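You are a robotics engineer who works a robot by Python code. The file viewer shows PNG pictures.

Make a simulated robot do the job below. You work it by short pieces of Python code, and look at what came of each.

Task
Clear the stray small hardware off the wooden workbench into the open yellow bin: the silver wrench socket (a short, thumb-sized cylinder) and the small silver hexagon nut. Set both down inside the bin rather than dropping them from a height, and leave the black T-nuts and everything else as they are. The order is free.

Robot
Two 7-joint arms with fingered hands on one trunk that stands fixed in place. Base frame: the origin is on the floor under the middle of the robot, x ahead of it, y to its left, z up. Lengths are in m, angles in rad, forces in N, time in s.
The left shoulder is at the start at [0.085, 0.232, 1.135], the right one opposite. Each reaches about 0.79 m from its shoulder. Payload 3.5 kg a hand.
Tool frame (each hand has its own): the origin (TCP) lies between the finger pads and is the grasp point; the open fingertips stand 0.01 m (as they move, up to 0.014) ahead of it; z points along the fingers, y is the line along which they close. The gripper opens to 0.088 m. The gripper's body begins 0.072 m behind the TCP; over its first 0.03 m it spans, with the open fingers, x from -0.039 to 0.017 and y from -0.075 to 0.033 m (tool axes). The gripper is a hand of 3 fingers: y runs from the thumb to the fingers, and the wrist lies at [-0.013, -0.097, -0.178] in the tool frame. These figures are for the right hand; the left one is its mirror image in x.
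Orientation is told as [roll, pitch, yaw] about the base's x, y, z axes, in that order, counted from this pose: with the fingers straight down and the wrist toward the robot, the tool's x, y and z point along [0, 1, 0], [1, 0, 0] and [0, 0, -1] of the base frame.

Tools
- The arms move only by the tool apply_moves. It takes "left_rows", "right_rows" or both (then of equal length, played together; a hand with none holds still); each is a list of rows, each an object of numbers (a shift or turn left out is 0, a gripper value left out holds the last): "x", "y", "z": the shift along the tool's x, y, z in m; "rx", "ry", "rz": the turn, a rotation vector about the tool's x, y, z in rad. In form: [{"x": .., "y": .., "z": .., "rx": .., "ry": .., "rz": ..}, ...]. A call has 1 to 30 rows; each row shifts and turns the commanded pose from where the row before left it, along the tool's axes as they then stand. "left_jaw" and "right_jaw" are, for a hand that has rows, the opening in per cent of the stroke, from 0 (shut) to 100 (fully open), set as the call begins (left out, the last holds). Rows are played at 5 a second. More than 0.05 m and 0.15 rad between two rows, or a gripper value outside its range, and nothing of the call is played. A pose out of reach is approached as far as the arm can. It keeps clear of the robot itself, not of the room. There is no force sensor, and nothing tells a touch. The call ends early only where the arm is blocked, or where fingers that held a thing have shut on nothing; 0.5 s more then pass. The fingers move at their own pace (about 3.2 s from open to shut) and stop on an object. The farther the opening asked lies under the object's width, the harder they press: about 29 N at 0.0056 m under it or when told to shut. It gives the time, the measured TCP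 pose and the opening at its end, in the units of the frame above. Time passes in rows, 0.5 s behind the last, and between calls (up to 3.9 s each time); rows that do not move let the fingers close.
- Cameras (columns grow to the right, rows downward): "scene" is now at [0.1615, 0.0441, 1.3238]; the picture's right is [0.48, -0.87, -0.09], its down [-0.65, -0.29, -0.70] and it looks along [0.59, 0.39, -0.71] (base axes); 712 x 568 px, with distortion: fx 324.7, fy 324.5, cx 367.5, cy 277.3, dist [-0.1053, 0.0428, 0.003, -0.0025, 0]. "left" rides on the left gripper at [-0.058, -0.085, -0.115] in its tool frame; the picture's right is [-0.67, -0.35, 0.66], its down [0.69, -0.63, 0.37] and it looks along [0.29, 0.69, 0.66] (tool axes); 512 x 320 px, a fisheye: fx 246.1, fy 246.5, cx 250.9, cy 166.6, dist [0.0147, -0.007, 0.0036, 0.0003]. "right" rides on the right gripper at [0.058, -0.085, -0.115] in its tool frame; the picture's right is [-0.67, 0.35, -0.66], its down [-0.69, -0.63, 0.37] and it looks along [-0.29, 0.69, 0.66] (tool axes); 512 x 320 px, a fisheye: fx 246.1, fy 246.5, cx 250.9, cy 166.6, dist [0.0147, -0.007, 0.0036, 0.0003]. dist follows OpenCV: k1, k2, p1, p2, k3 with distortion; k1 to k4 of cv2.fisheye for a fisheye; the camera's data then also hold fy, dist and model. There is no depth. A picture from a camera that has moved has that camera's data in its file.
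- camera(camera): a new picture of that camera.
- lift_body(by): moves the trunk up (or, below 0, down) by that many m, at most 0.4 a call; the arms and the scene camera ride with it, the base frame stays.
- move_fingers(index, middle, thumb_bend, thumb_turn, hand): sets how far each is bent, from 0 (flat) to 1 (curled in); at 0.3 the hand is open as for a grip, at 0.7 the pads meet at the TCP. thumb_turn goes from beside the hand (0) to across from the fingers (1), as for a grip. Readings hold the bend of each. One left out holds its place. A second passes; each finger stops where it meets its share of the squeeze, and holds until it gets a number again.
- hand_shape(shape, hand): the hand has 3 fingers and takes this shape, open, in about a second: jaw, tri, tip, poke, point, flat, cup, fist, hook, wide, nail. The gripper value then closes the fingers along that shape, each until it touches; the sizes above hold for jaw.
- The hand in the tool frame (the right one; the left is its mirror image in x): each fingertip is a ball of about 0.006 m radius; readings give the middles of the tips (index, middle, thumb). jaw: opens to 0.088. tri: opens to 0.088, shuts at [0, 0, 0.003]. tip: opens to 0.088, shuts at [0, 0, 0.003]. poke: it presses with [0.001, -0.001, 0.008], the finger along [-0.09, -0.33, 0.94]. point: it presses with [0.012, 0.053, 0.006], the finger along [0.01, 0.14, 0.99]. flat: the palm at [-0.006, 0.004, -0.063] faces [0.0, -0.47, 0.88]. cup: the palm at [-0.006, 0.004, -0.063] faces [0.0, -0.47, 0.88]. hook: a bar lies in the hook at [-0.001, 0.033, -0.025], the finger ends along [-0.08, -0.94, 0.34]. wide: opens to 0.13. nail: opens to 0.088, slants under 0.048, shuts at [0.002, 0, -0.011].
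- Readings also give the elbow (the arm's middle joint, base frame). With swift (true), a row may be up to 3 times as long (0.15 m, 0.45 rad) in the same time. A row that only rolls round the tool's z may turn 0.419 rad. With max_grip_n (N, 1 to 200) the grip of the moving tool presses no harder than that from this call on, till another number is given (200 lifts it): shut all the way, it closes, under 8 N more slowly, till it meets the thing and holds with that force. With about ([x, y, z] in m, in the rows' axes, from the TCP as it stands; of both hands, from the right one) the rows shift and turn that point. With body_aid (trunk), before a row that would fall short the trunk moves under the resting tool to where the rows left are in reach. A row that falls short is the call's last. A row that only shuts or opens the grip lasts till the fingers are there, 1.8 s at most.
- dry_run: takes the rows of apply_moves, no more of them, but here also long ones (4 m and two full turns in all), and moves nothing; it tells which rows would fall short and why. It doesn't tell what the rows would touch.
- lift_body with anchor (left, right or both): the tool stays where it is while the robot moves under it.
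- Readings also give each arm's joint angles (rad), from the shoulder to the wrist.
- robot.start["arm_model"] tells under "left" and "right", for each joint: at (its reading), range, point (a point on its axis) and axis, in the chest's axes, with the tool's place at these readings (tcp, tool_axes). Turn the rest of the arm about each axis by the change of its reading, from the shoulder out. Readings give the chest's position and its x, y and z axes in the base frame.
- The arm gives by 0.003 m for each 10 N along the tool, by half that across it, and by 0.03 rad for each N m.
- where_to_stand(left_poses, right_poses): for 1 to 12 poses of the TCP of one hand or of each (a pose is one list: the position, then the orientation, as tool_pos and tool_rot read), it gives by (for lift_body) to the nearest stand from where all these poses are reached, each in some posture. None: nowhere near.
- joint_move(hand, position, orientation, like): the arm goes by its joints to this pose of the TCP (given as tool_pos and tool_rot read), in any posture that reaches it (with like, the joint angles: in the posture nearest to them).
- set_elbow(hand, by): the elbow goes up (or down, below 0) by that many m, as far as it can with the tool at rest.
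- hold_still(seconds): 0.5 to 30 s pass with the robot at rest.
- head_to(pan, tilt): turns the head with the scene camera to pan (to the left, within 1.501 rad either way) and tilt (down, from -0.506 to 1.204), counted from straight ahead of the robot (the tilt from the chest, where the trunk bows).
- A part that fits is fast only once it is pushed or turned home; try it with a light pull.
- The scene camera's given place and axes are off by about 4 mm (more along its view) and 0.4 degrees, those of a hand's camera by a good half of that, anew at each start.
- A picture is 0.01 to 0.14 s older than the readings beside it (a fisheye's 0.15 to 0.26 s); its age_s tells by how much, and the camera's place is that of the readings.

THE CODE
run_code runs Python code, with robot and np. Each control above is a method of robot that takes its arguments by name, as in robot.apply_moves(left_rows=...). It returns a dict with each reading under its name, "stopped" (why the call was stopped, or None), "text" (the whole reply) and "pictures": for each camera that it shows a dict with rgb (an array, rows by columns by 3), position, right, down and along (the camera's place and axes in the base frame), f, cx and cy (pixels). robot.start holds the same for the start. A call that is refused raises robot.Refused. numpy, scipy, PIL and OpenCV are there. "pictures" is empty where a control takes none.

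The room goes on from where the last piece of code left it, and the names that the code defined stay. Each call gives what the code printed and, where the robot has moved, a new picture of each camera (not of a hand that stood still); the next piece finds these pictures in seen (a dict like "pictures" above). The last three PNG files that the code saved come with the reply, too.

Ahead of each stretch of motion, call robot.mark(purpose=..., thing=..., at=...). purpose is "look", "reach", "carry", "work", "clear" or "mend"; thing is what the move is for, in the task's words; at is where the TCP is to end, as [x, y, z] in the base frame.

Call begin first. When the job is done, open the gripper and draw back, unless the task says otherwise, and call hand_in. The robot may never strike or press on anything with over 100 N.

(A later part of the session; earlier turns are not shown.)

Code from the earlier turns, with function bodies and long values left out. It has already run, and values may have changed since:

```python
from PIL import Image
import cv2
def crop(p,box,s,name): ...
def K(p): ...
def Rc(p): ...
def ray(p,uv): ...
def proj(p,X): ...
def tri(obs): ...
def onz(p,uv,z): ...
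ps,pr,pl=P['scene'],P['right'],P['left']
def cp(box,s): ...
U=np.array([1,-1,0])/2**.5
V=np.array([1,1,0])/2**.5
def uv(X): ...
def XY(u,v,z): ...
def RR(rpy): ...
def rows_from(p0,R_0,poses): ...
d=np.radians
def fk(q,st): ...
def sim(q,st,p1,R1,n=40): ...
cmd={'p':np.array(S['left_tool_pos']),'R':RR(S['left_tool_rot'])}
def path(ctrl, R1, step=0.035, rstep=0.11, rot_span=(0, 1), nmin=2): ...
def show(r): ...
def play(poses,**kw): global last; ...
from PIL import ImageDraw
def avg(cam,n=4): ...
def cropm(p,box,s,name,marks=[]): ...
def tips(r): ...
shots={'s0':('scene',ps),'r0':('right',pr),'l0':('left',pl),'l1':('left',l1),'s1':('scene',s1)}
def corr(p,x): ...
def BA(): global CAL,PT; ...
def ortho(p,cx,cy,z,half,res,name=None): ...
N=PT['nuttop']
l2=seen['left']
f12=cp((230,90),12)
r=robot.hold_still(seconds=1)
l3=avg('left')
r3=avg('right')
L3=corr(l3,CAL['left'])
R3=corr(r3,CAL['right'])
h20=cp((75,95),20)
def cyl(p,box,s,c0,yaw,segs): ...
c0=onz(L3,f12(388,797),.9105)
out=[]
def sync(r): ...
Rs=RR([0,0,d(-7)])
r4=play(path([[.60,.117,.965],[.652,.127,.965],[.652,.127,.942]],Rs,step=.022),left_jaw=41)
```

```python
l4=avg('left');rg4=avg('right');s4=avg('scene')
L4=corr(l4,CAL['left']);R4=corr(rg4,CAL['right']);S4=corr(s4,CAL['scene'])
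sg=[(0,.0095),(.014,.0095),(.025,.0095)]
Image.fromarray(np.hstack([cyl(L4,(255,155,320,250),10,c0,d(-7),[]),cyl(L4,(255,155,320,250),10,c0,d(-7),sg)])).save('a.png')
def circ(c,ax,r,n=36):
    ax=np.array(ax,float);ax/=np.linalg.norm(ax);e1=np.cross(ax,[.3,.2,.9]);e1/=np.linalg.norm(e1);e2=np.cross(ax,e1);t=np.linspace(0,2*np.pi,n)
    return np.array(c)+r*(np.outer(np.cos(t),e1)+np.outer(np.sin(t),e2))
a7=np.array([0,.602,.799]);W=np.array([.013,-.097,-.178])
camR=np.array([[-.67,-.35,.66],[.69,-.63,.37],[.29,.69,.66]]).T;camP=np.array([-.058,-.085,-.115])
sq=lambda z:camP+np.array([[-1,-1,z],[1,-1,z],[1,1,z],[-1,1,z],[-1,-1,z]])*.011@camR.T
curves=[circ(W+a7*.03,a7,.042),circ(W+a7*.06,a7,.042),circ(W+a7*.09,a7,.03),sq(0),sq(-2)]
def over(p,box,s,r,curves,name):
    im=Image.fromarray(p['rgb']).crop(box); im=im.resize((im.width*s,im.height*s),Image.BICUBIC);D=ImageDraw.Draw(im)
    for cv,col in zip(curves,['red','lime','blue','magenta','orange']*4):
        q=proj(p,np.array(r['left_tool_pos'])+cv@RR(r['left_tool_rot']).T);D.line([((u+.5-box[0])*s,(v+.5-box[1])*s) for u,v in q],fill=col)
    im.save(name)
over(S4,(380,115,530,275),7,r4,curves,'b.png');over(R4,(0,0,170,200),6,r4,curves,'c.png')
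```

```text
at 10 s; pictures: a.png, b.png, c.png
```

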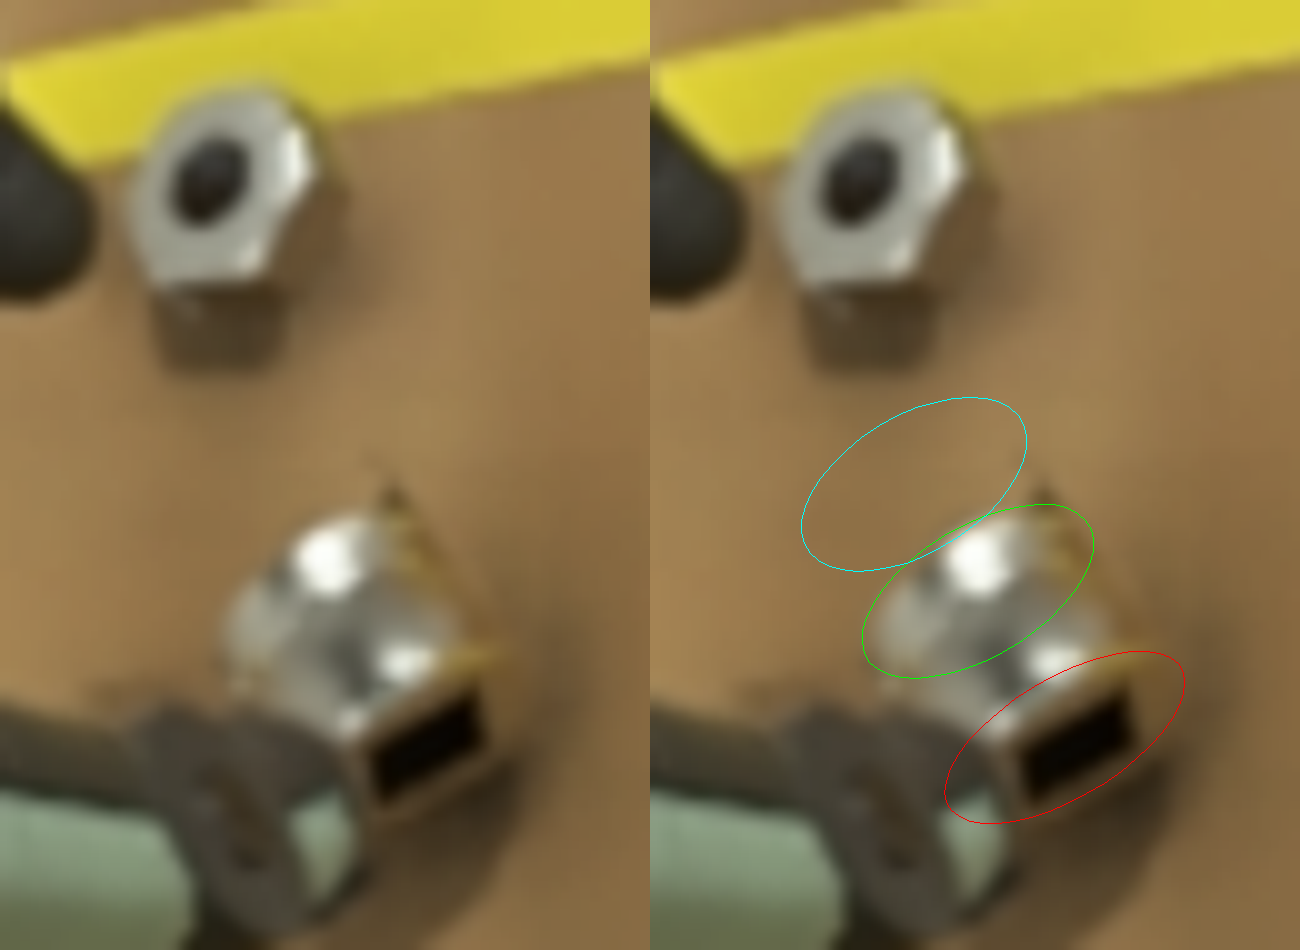

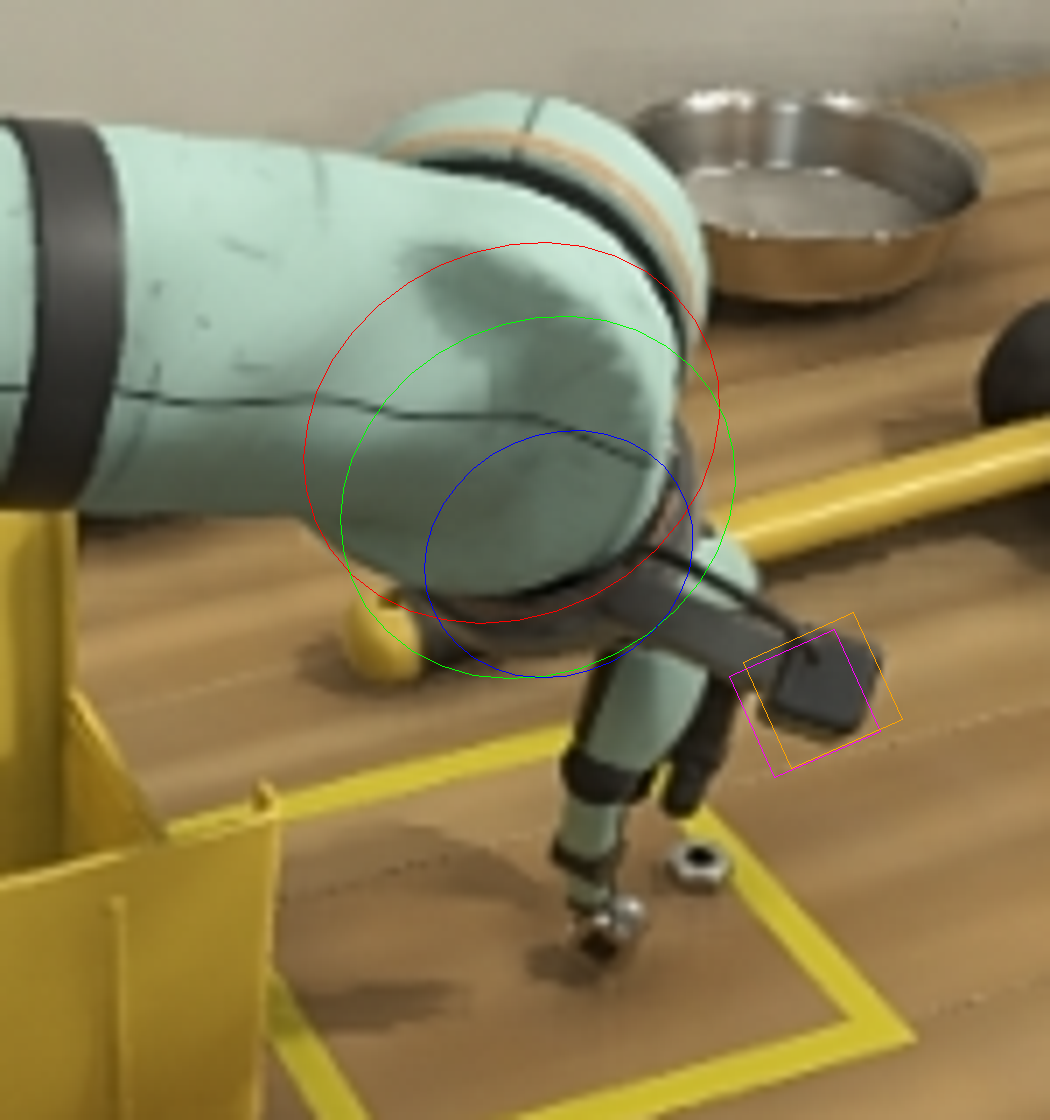

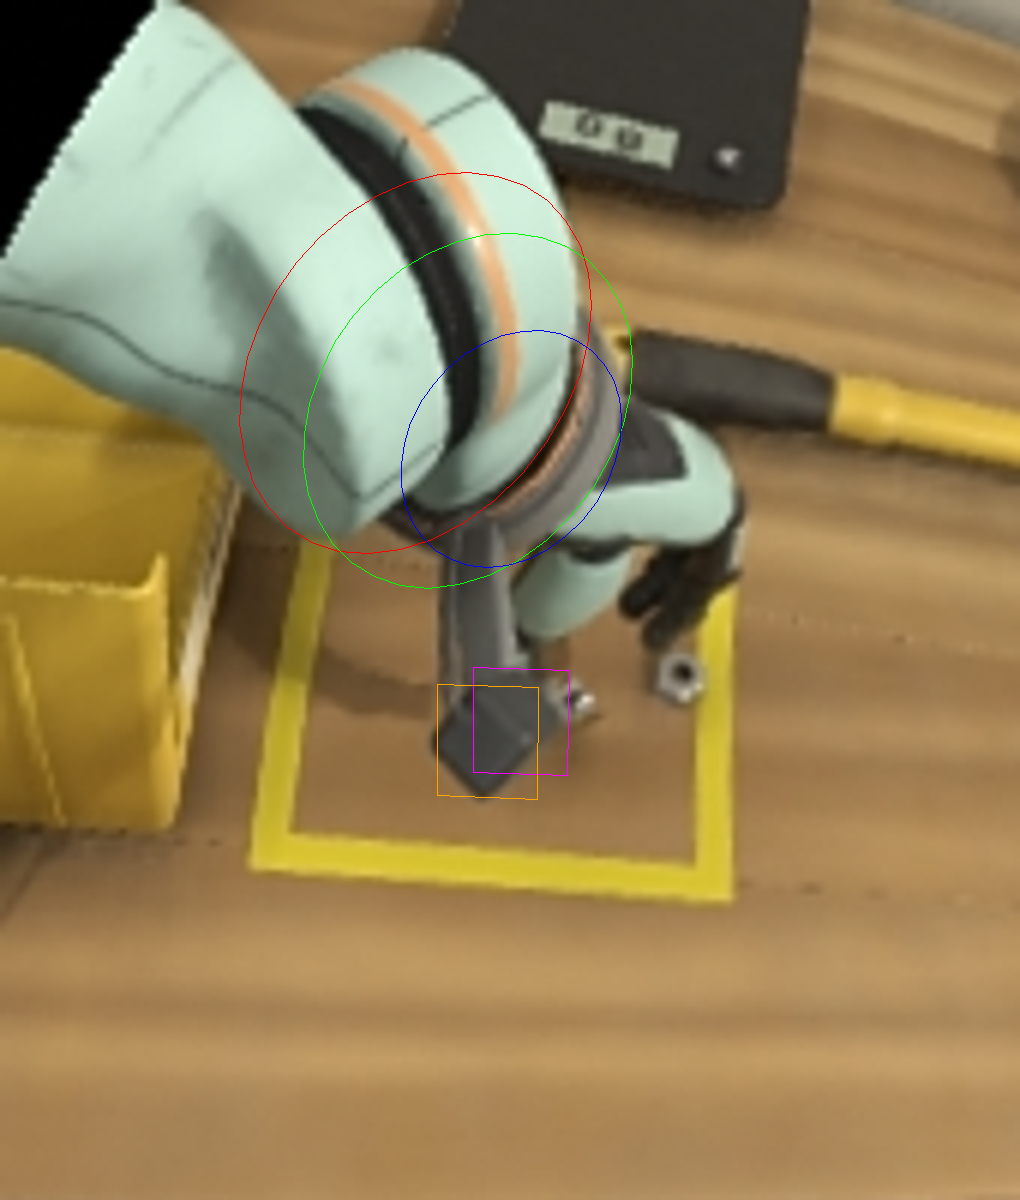

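```python
k10=cp((255,155),10)
c1=onz(L4,k10(428,745),.9105);print(c0,c1,'nut',onz(L4,k10(210,182),.909))
G=c1+Rs[:,1]*.012-Rs[:,0]*.0015;G[2]=.9128;print(G)
sync(r4)
robot.mark(purpose='reach',thing='silver wrench socket',at=G.tolist())
r5=play(path([[G[0],G[1],.93],G],Rs,step=.01))
l5=robot.camera(camera='left')['pictures']['left']
Image.fromarray(np.hstack([cyl(corr(l5,CAL['left']),(220,150,310,270),7,c1,d(-7),x) for x in ([],sg)])).save('a.png')
```

```text
[0.6408 0.1294 0.9105] [0.6398 0.129  0.9105] nut [0.6916 0.1141 0.909 ]
[0.65152775 0.12604875 0.9128    ]
stopped None
time_s 11.1
left_tool_pos [0.6523, 0.1255, 0.9122]
left_tool_rot [-0.002, 0.0, -0.124]
left_opening 0.0365
left_bend [0.54, 0.53, 0.53, 1.0]
left_fingertips [[-0.0048, 0.0233, 0.0026], [0.0089, 0.024, 0.0032], [-0.0002, -0.0245, 0.0027]]
left_joint angles [1.74, 0.867, -1.611, 1.456, 1.45, -1.04, 1.346]
left_elbow [0.3601, 0.3512, 1.1639]
chest position [0.0277, 0.0006, 1.1184]
uv elbow [0.0086 0.5053 1.166 ] wrist [0.2864 0.4985 1.0928] tcp [0.3725 0.55   0.9122] cmd [0.6515 0.126  0.9128]
at 11 s; pictures: scene, left, a.png
```

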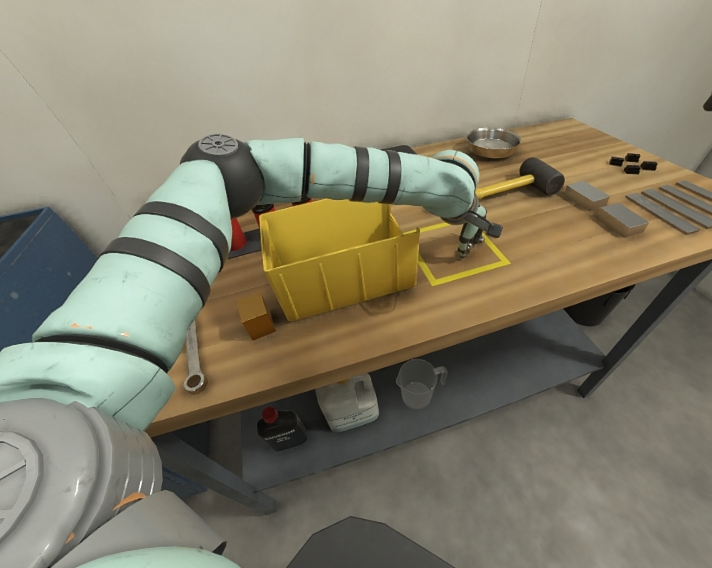

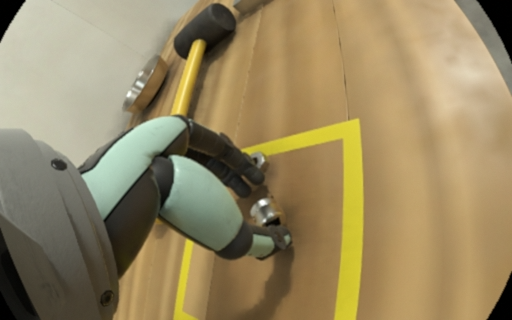

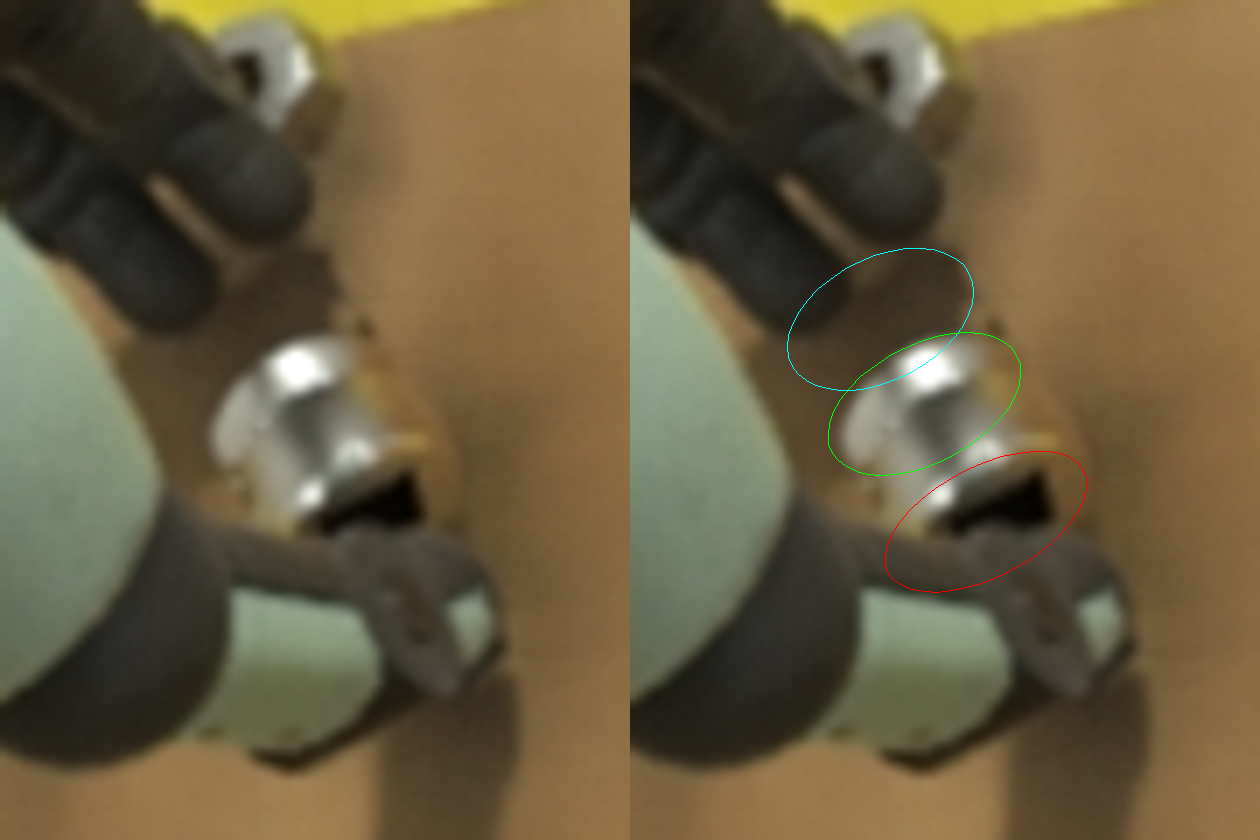

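```python
r6=play([(cmd['p'],cmd['R'])],left_jaw=0,max_grip_n=7)
l6=robot.camera(camera='left')['pictures']['left']
Image.fromarray(np.hstack([cyl(corr(l6,CAL['left']),(220,150,310,270),7,c1,d(-7),x) for x in ([],sg)])).save('a.png')
```

```text
stopped None
time_s 12.6
left_tool_pos [0.6524, 0.1256, 0.9138]
left_tool_rot [-0.002, 0.0, -0.124]
left_opening 0.0215
left_bend [0.64, 0.61, 0.58, 1.0]
left_fingertips [[-0.0054, 0.0126, 0.0033], [0.0093, 0.0158, 0.0035], [-0.001, -0.0177, 0.0015]]
left_joint angles [1.74, 0.867, -1.609, 1.456, 1.45, -1.04, 1.346]
left_elbow [0.3601, 0.3512, 1.1639]
chest position [0.0272, 0.0007, 1.1184]
uv elbow [0.0081 0.505  1.1662] wrist [0.2861 0.4981 1.0936] tcp [0.3725 0.5501 0.9138] cmd [0.6515 0.126  0.9128]
at 13 s; pictures: scene, left, a.png
```

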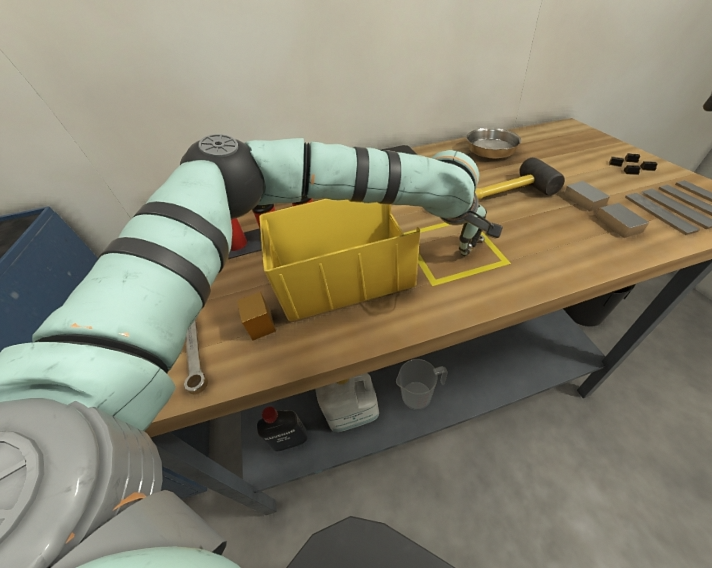

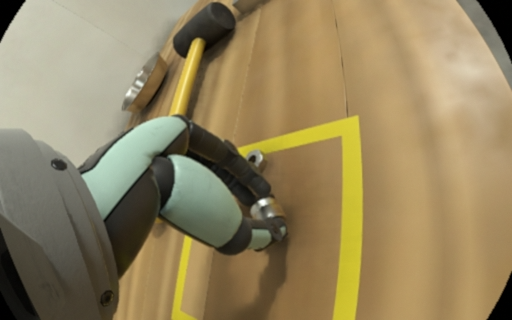

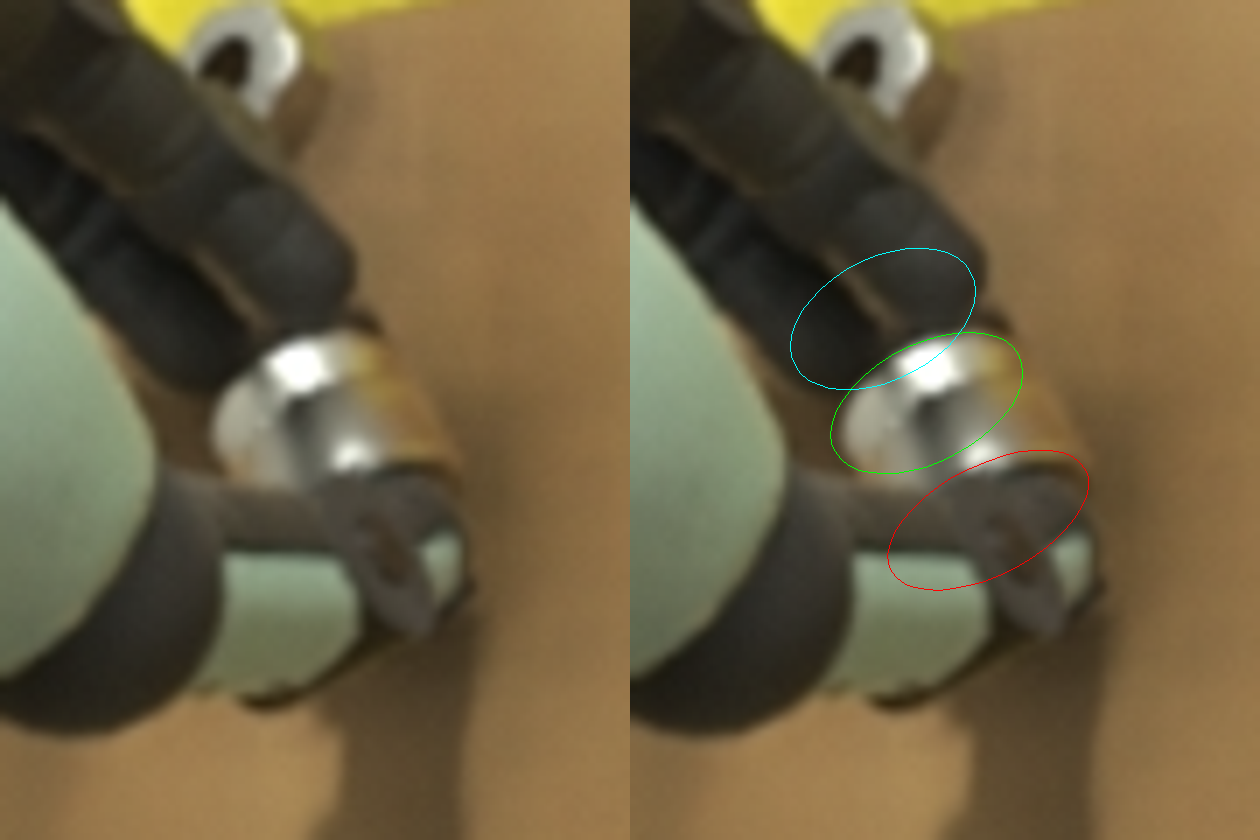

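```python
P1=XY(.190,.600,.917)
robot.mark(purpose='carry',thing='silver wrench socket',at=P1.tolist())
sync(r6)
r7=play(path([cmd['p']+[0,0,.03]],cmd['R'],step=.011))
l7=robot.camera(camera='left')['pictures']['left']
Image.fromarray(np.hstack([cyl(x,(220,150,310,270),7,c1,0,[]) for x in (l6,l7)])).save('a.png')
```

```text
stopped None
time_s 13.8
left_tool_pos [0.6515, 0.1265, 0.9415]
left_tool_rot [-0.002, 0.0, -0.124]
left_opening 0.0214
left_bend [0.64, 0.61, 0.59, 1.0]
left_fingertips [[-0.0054, 0.0126, 0.0033], [0.0093, 0.0158, 0.0035], [-0.001, -0.0177, 0.0015]]
left_joint angles [1.784, 0.89, -1.588, 1.466, 1.522, -1.089, 1.321]
left_elbow [0.3573, 0.3509, 1.1822]
chest position [0.0275, 0.0006, 1.1184]
uv elbow [0.0046 0.5045 1.1806] wrist [0.2861 0.4981 1.1229] tcp [0.3712 0.5501 0.9415] cmd [0.6524 0.1256 0.9438]
at 14 s; pictures: scene, left, a.png
```

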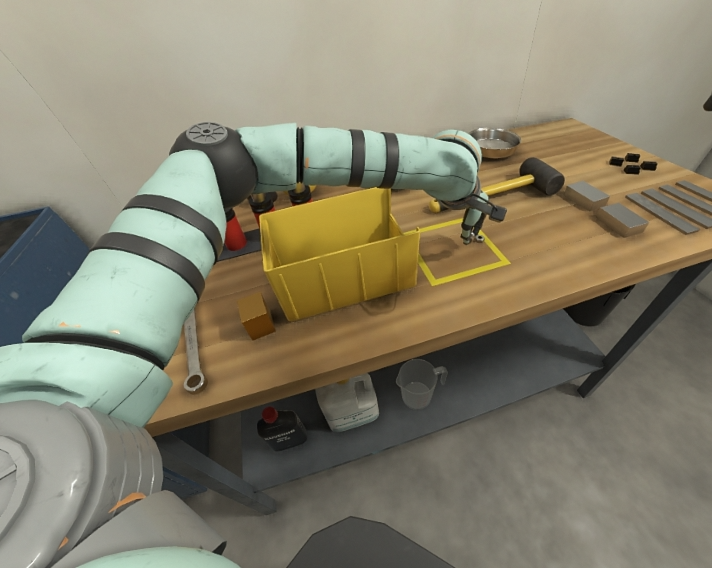

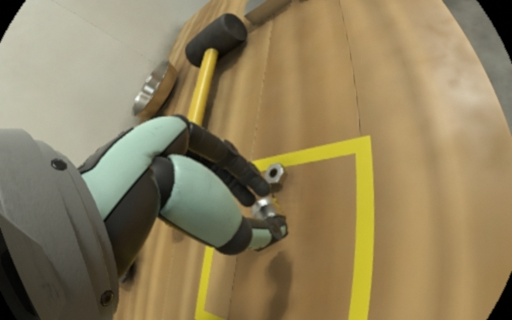

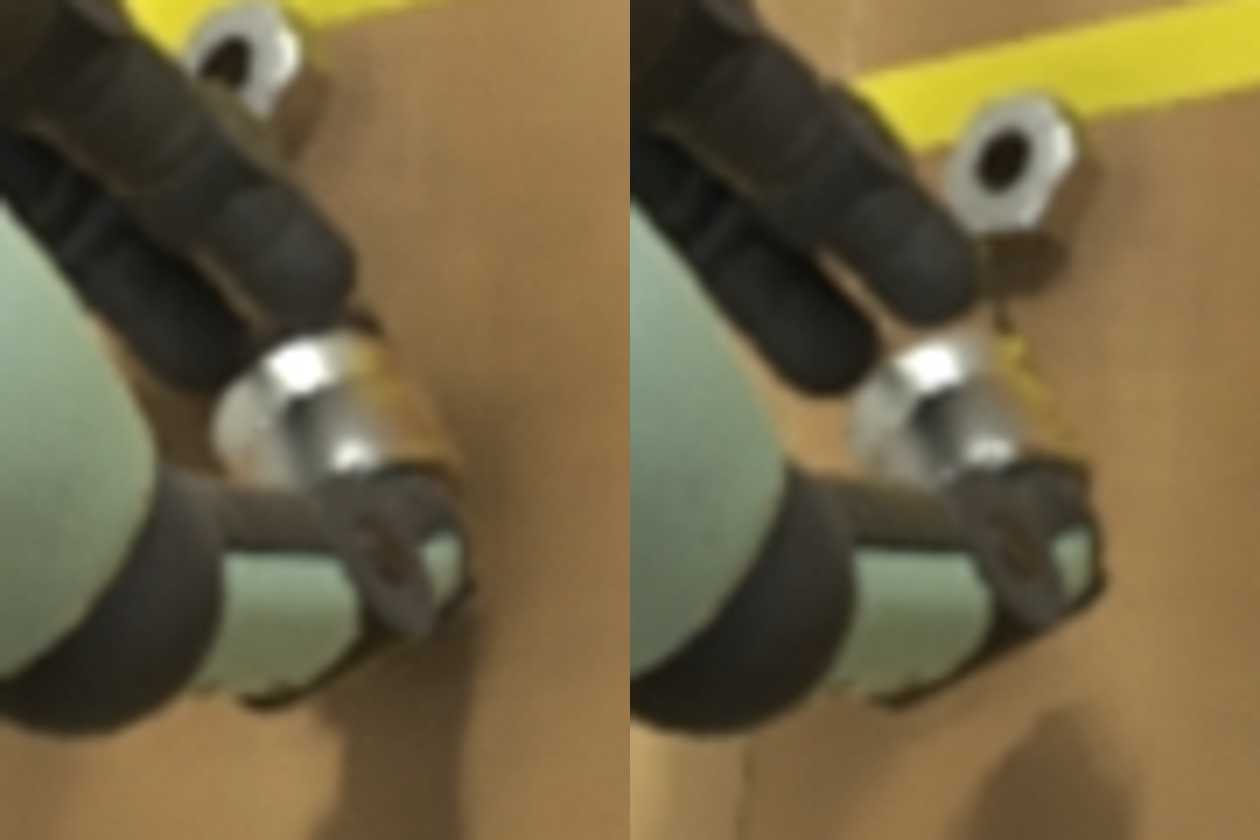

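```python
cmd['p']=np.array([.6515,.126,.9428])
Rb=RR([0,0,d(-38)])
ps_=path([XY(.37,.552,1.04),XY(.28,.585,1.10),XY(.19,.598,1.075),XY(.19,.598,1.025)],Rb,step=.028,rot_span=(.1,.85))
print(np.array([uv(p) for p,_ in ps_]))
r8=play(ps_)
```

```text
[[0.3711 0.5501 0.9525]
 [0.3691 0.5511 0.9667]
 [0.3643 0.553  0.9844]
 [0.3556 0.5561 1.004 ]
 [0.3424 0.5606 1.0235]
 [0.3246 0.5662 1.0411]
 [0.3032 0.5724 1.0551]
 [0.2793 0.5788 1.0644]
 [0.2548 0.5849 1.0683]
 [0.2315 0.5901 1.0665]
 [0.2117 0.5942 1.0591]
 [0.1978 0.5967 1.0473]
 [0.1913 0.5978 1.0346]
 [0.19   0.598  1.025 ]]
stopped None
time_s 17.6
left_tool_pos [0.5575, 0.2871, 1.0239]
left_tool_rot [0.007, -0.002, -0.659]
left_opening 0.0208
left_bend [0.63, 0.62, 0.59, 1.0]
left_fingertips [[-0.0054, 0.0126, 0.0033], [0.0095, 0.0152, 0.0026], [-0.0002, -0.0185, 0.0024]]
left_joint angles [1.618, 1.517, -1.302, 1.74, 2.142, -1.077, 0.199]
left_elbow [0.2304, 0.4945, 1.1973]
chest position [0.0266, 0.0001, 1.119]
uv elbow [-0.1836  0.5091  1.199 ] wrist [0.0912 0.5929 1.205 ] tcp [0.1912 0.5972 1.0239] cmd [0.5572 0.2885 1.025 ]
at 18 s; pictures: scene, left
```

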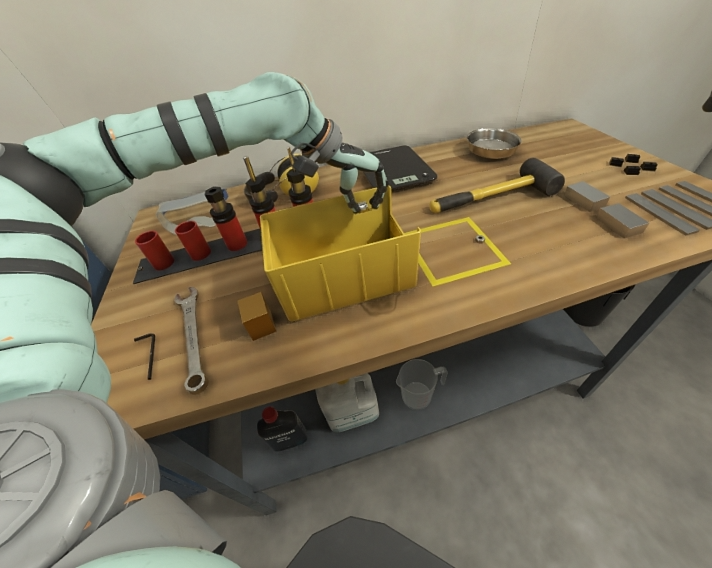

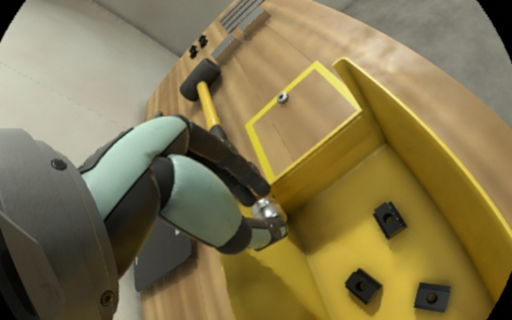

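```python
l8=avg('left');rg8=avg('right');s8=avg('scene')
L8=corr(l8,CAL['left']);R8=corr(rg8,CAL['right']);S8=corr(s8,CAL['scene'])
cropm(L8,(220,40,512,320),4,'a.png',[XY(.19,.598,.904),PT['binNRtop'],PT['tapeNR'],PT['tapeFR']])
def orthouv(p,z,u0=0.0,u1=.27,v0=.48,v1=.66,res=.0004):
    Ug,Vg=np.meshgrid(np.arange(u0,u1,res)+res/2,np.arange(v1,v0,-res)-res/2)
    X=Ug.ravel()[:,None]*U+Vg.ravel()[:,None]*V+[0,0,z]
    q=proj(p,X).reshape(*Ug.shape,2).astype(np.float32)
    return cv2.remap(p['rgb'],q[...,0],q[...,1],cv2.INTER_CUBIC)
L0=corr(pl,CAL['left'])
Image.fromarray(np.vstack([np.hstack([orthouv(L8,.904),orthouv(L0,.904)]),np.hstack([orthouv(R8,.904),orthouv(L8,1.026)])])).save('b.png')
over(S8,(240,60,440,290),5,r8,curves,'c.png')
```

```text
at 18 s; pictures: a.png, b.png, c.png
```

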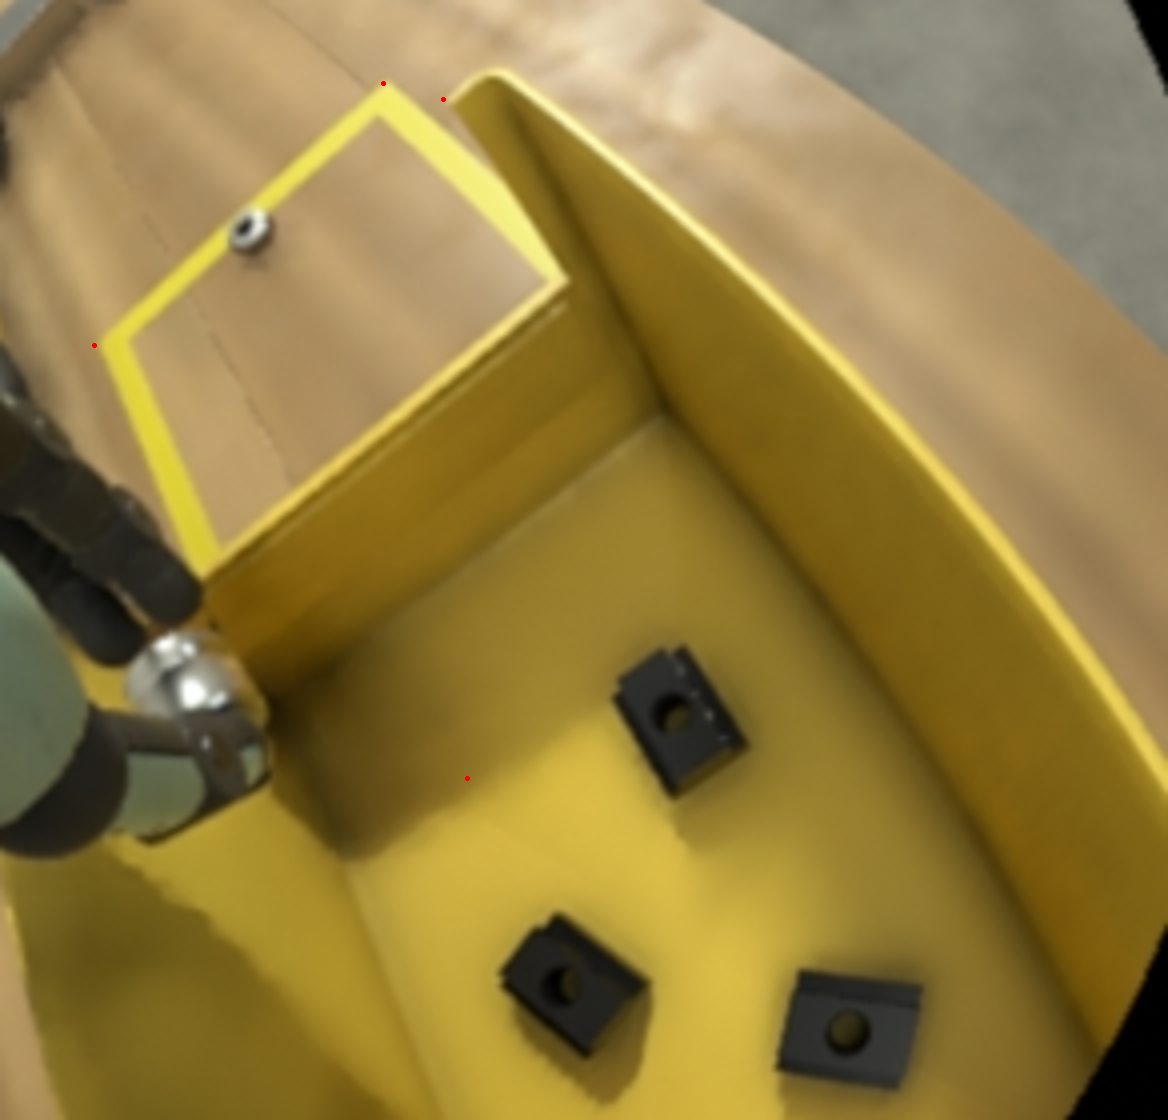

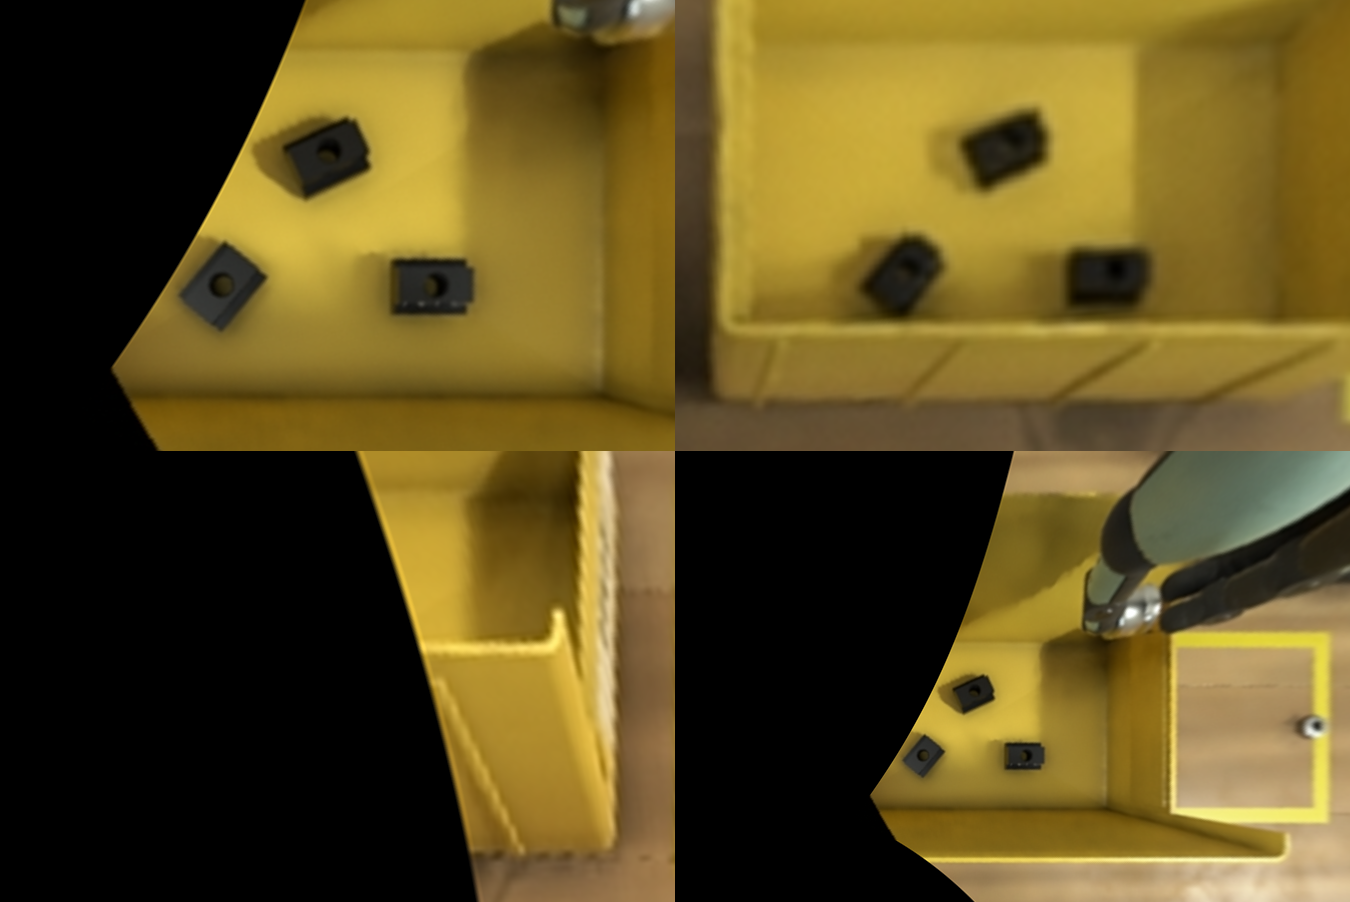

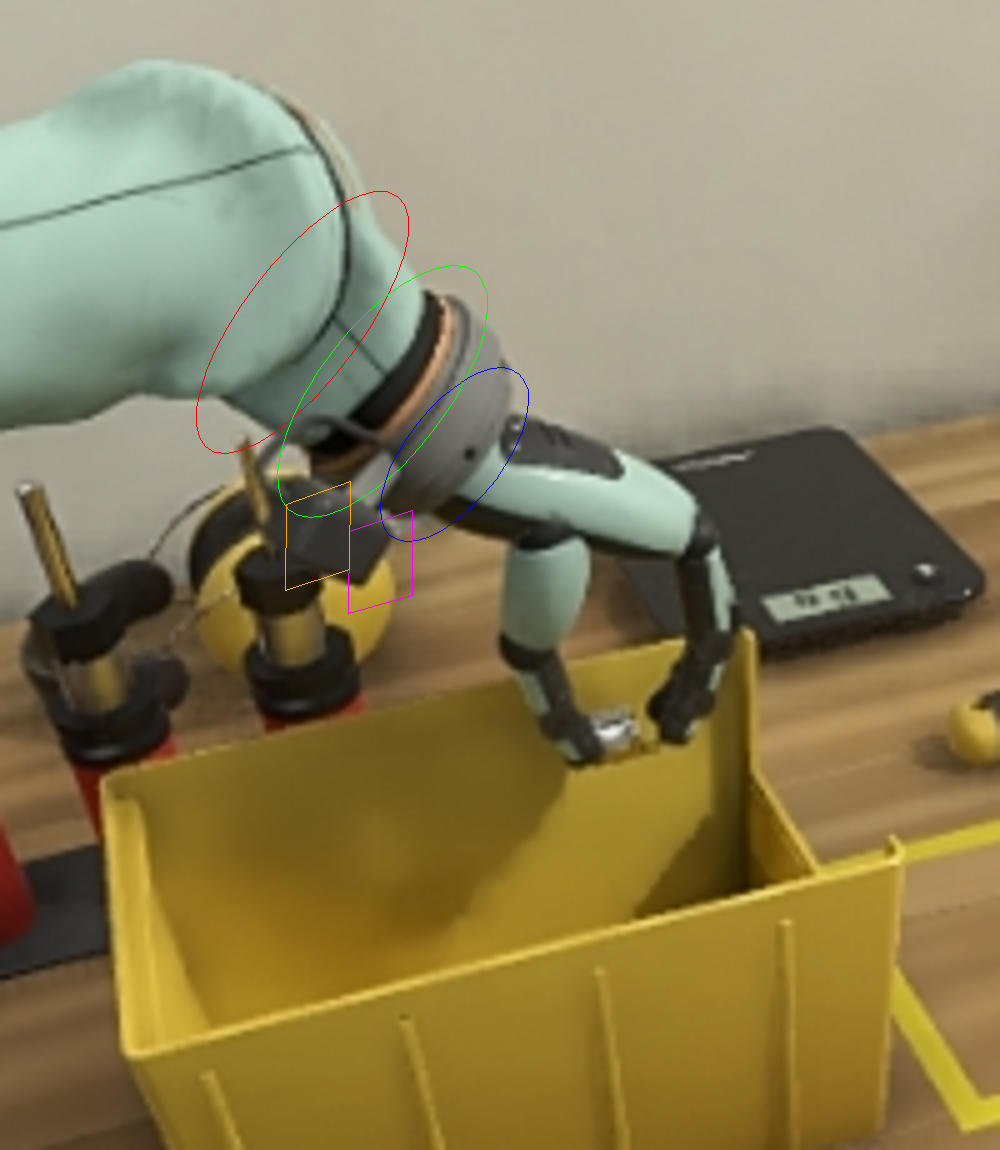

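```python
Rb=RR([0,0,d(-34)])
P1=XY(.187,.601,.9162)
robot.mark(purpose='carry',thing='silver wrench socket',at=P1.tolist())
ps_=path([P1+[0,0,.07],P1+[0,0,.006]],Rb,step=.018,rot_span=(0,.6))+[(P1+[0,0,.002],Rb),(P1,Rb)]
r9=play(ps_)
l9=avg('left');L9=corr(l9,CAL['left'])
Image.fromarray(np.hstack([cyl(x,(220,150,320,280),7,c1,0,[]) for x in (l8,l9)])).save('a.png')
Image.fromarray(np.hstack([orthouv(L8,.904),orthouv(L9,.904)])).save('b.png')
```

```text
stopped None
time_s 20.1
left_tool_pos [0.5567, 0.2925, 0.916]
left_tool_rot [0.005, -0.007, -0.594]
left_opening 0.0203
left_bend [0.64, 0.61, 0.59, 1.0]
left_fingertips [[-0.0054, 0.0126, 0.0033], [0.0107, 0.0165, 0.0036], [-0.0002, -0.0185, 0.0024]]
left_joint angles [1.449, 1.47, -1.407, 1.782, 1.848, -0.771, 0.243]
left_elbow [0.236, 0.4951, 1.1684]
chest position [0.0255, 0.0015, 1.1187]
uv elbow [-0.1818  0.5164  1.1665] wrist [0.0871 0.5907 1.0974] tcp [0.1868 0.6005 0.916 ] cmd [0.5572 0.2927 0.9162]
at 20 s; pictures: scene, left, a.png, b.png
```

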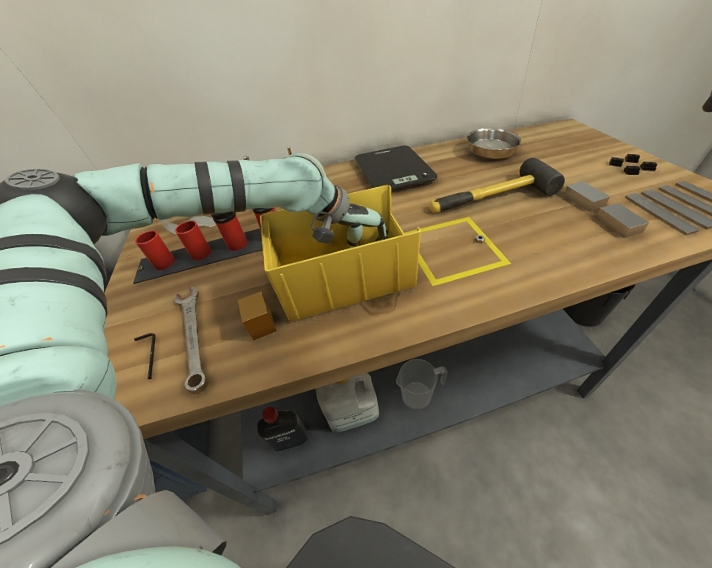

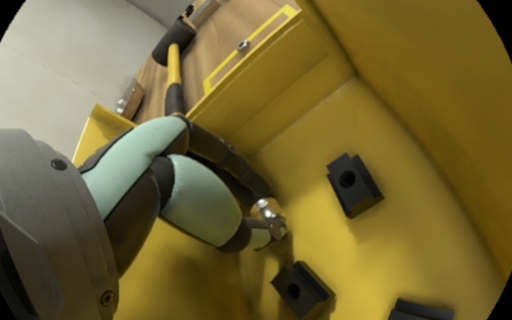

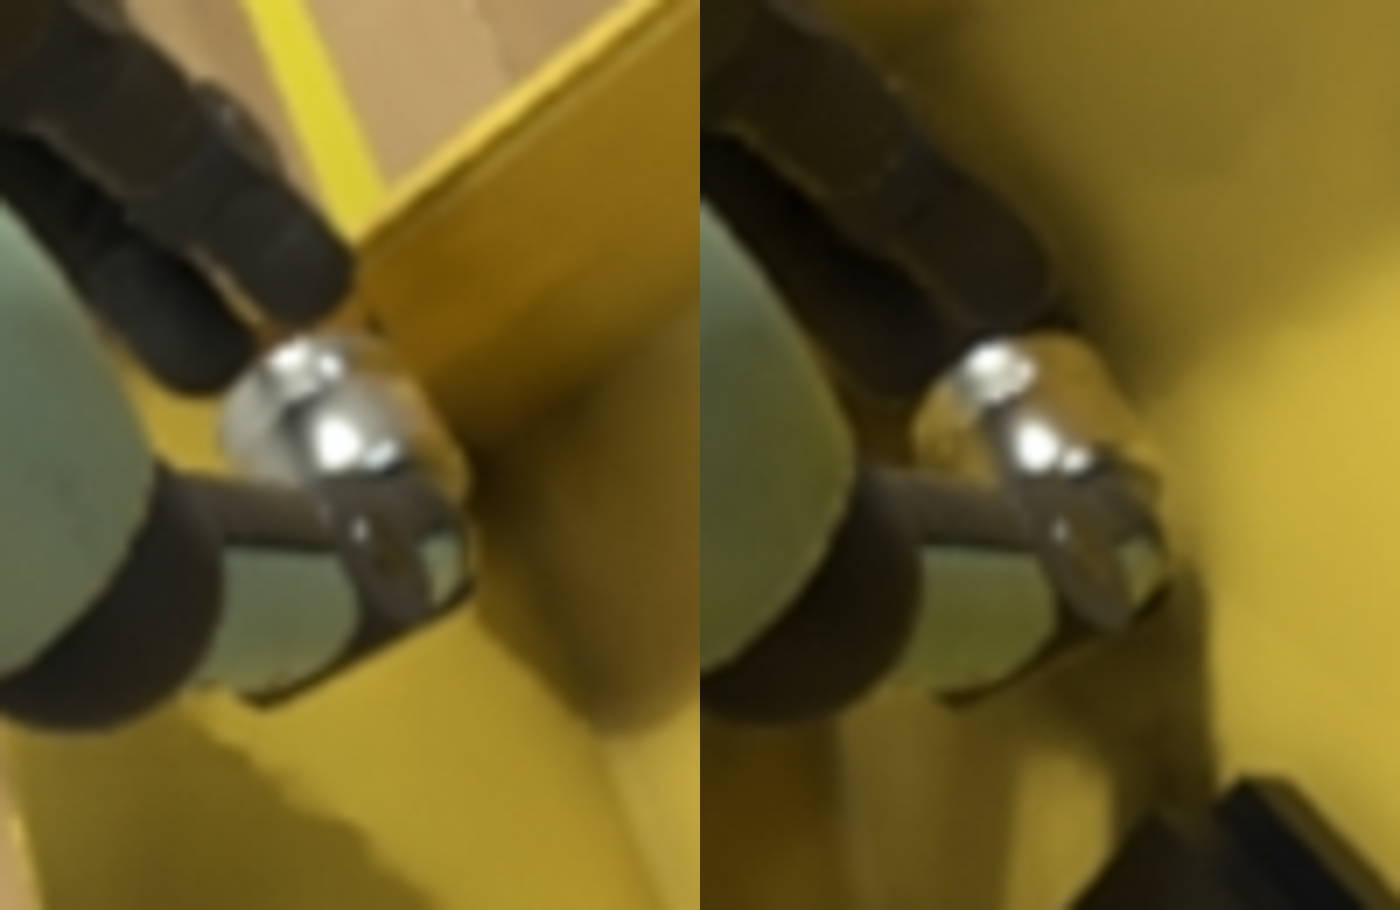

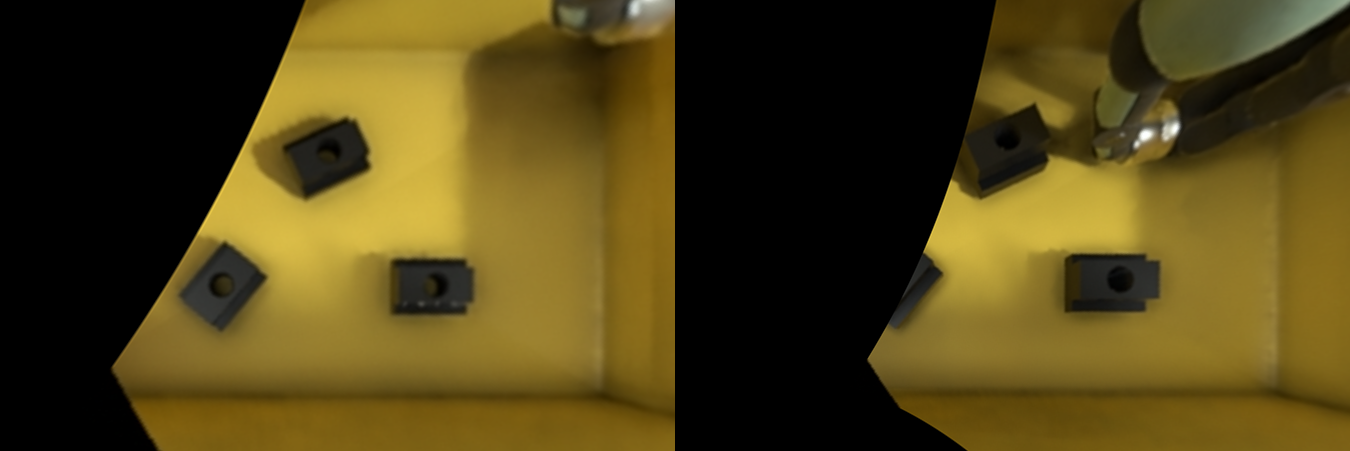

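```python
robot.mark(purpose='clear',thing='silver wrench socket',at=(P1+[0,0,.134]).tolist())
r10=play([(P1,Rb)],left_jaw=39)
l10=robot.camera(camera='left')['pictures']['left']
if r10['left_opening']>.031:
    r11=play(path([P1+[0,0,.134]],Rb,step=.026))
    l11=avg('left');L11=corr(l11,CAL['left'])
    Image.fromarray(np.hstack([orthouv(corr(l10,CAL['left']),.913),orthouv(L11,.913)])).save('b.png')
```

```text
stopped None
time_s 21.3
left_tool_pos [0.5569, 0.2919, 0.9161]
left_tool_rot [0.002, -0.002, -0.594]
left_opening 0.0339
left_bend [0.55, 0.55, 0.55, 1.0]
left_fingertips [[-0.0048, 0.0231, 0.0035], [0.0097, 0.0231, 0.0036], [-0.0003, -0.0234, 0.0021]]
left_joint angles [1.449, 1.471, -1.407, 1.785, 1.845, -0.771, 0.246]
left_elbow [0.2381, 0.4915, 1.1666]
chest position [0.0268, 0.0008, 1.1194]
uv elbow [-0.1806  0.5168  1.167 ] wrist [0.0884 0.5904 1.0977] tcp [0.1874 0.6002 0.9161] cmd [0.5572 0.2927 0.9162]
stopped None
time_s 23.2
left_tool_pos [0.5583, 0.2911, 1.0491]
left_tool_rot [0.004, -0.004, -0.594]
left_opening 0.0339
left_bend [0.55, 0.54, 0.55, 1.0]
left_fingertips [[-0.0048, 0.0231, 0.0035], [0.0097, 0.0231, 0.0036], [-0.0003, -0.0234, 0.0021]]
left_joint angles [1.67, 1.529, -1.29, 1.735, 2.143, -1.145, 0.307]
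left_elbow [0.2276, 0.4893, 1.208]
chest position [0.0269, 0.0008, 1.1194]
uv elbow [-0.1854  0.5073  1.2078] wrist [0.0888 0.59   1.231 ] tcp [0.1889 0.6006 1.0491] cmd [0.5572 0.2927 1.0502]
at 23 s; pictures: scene, left, b.png
```

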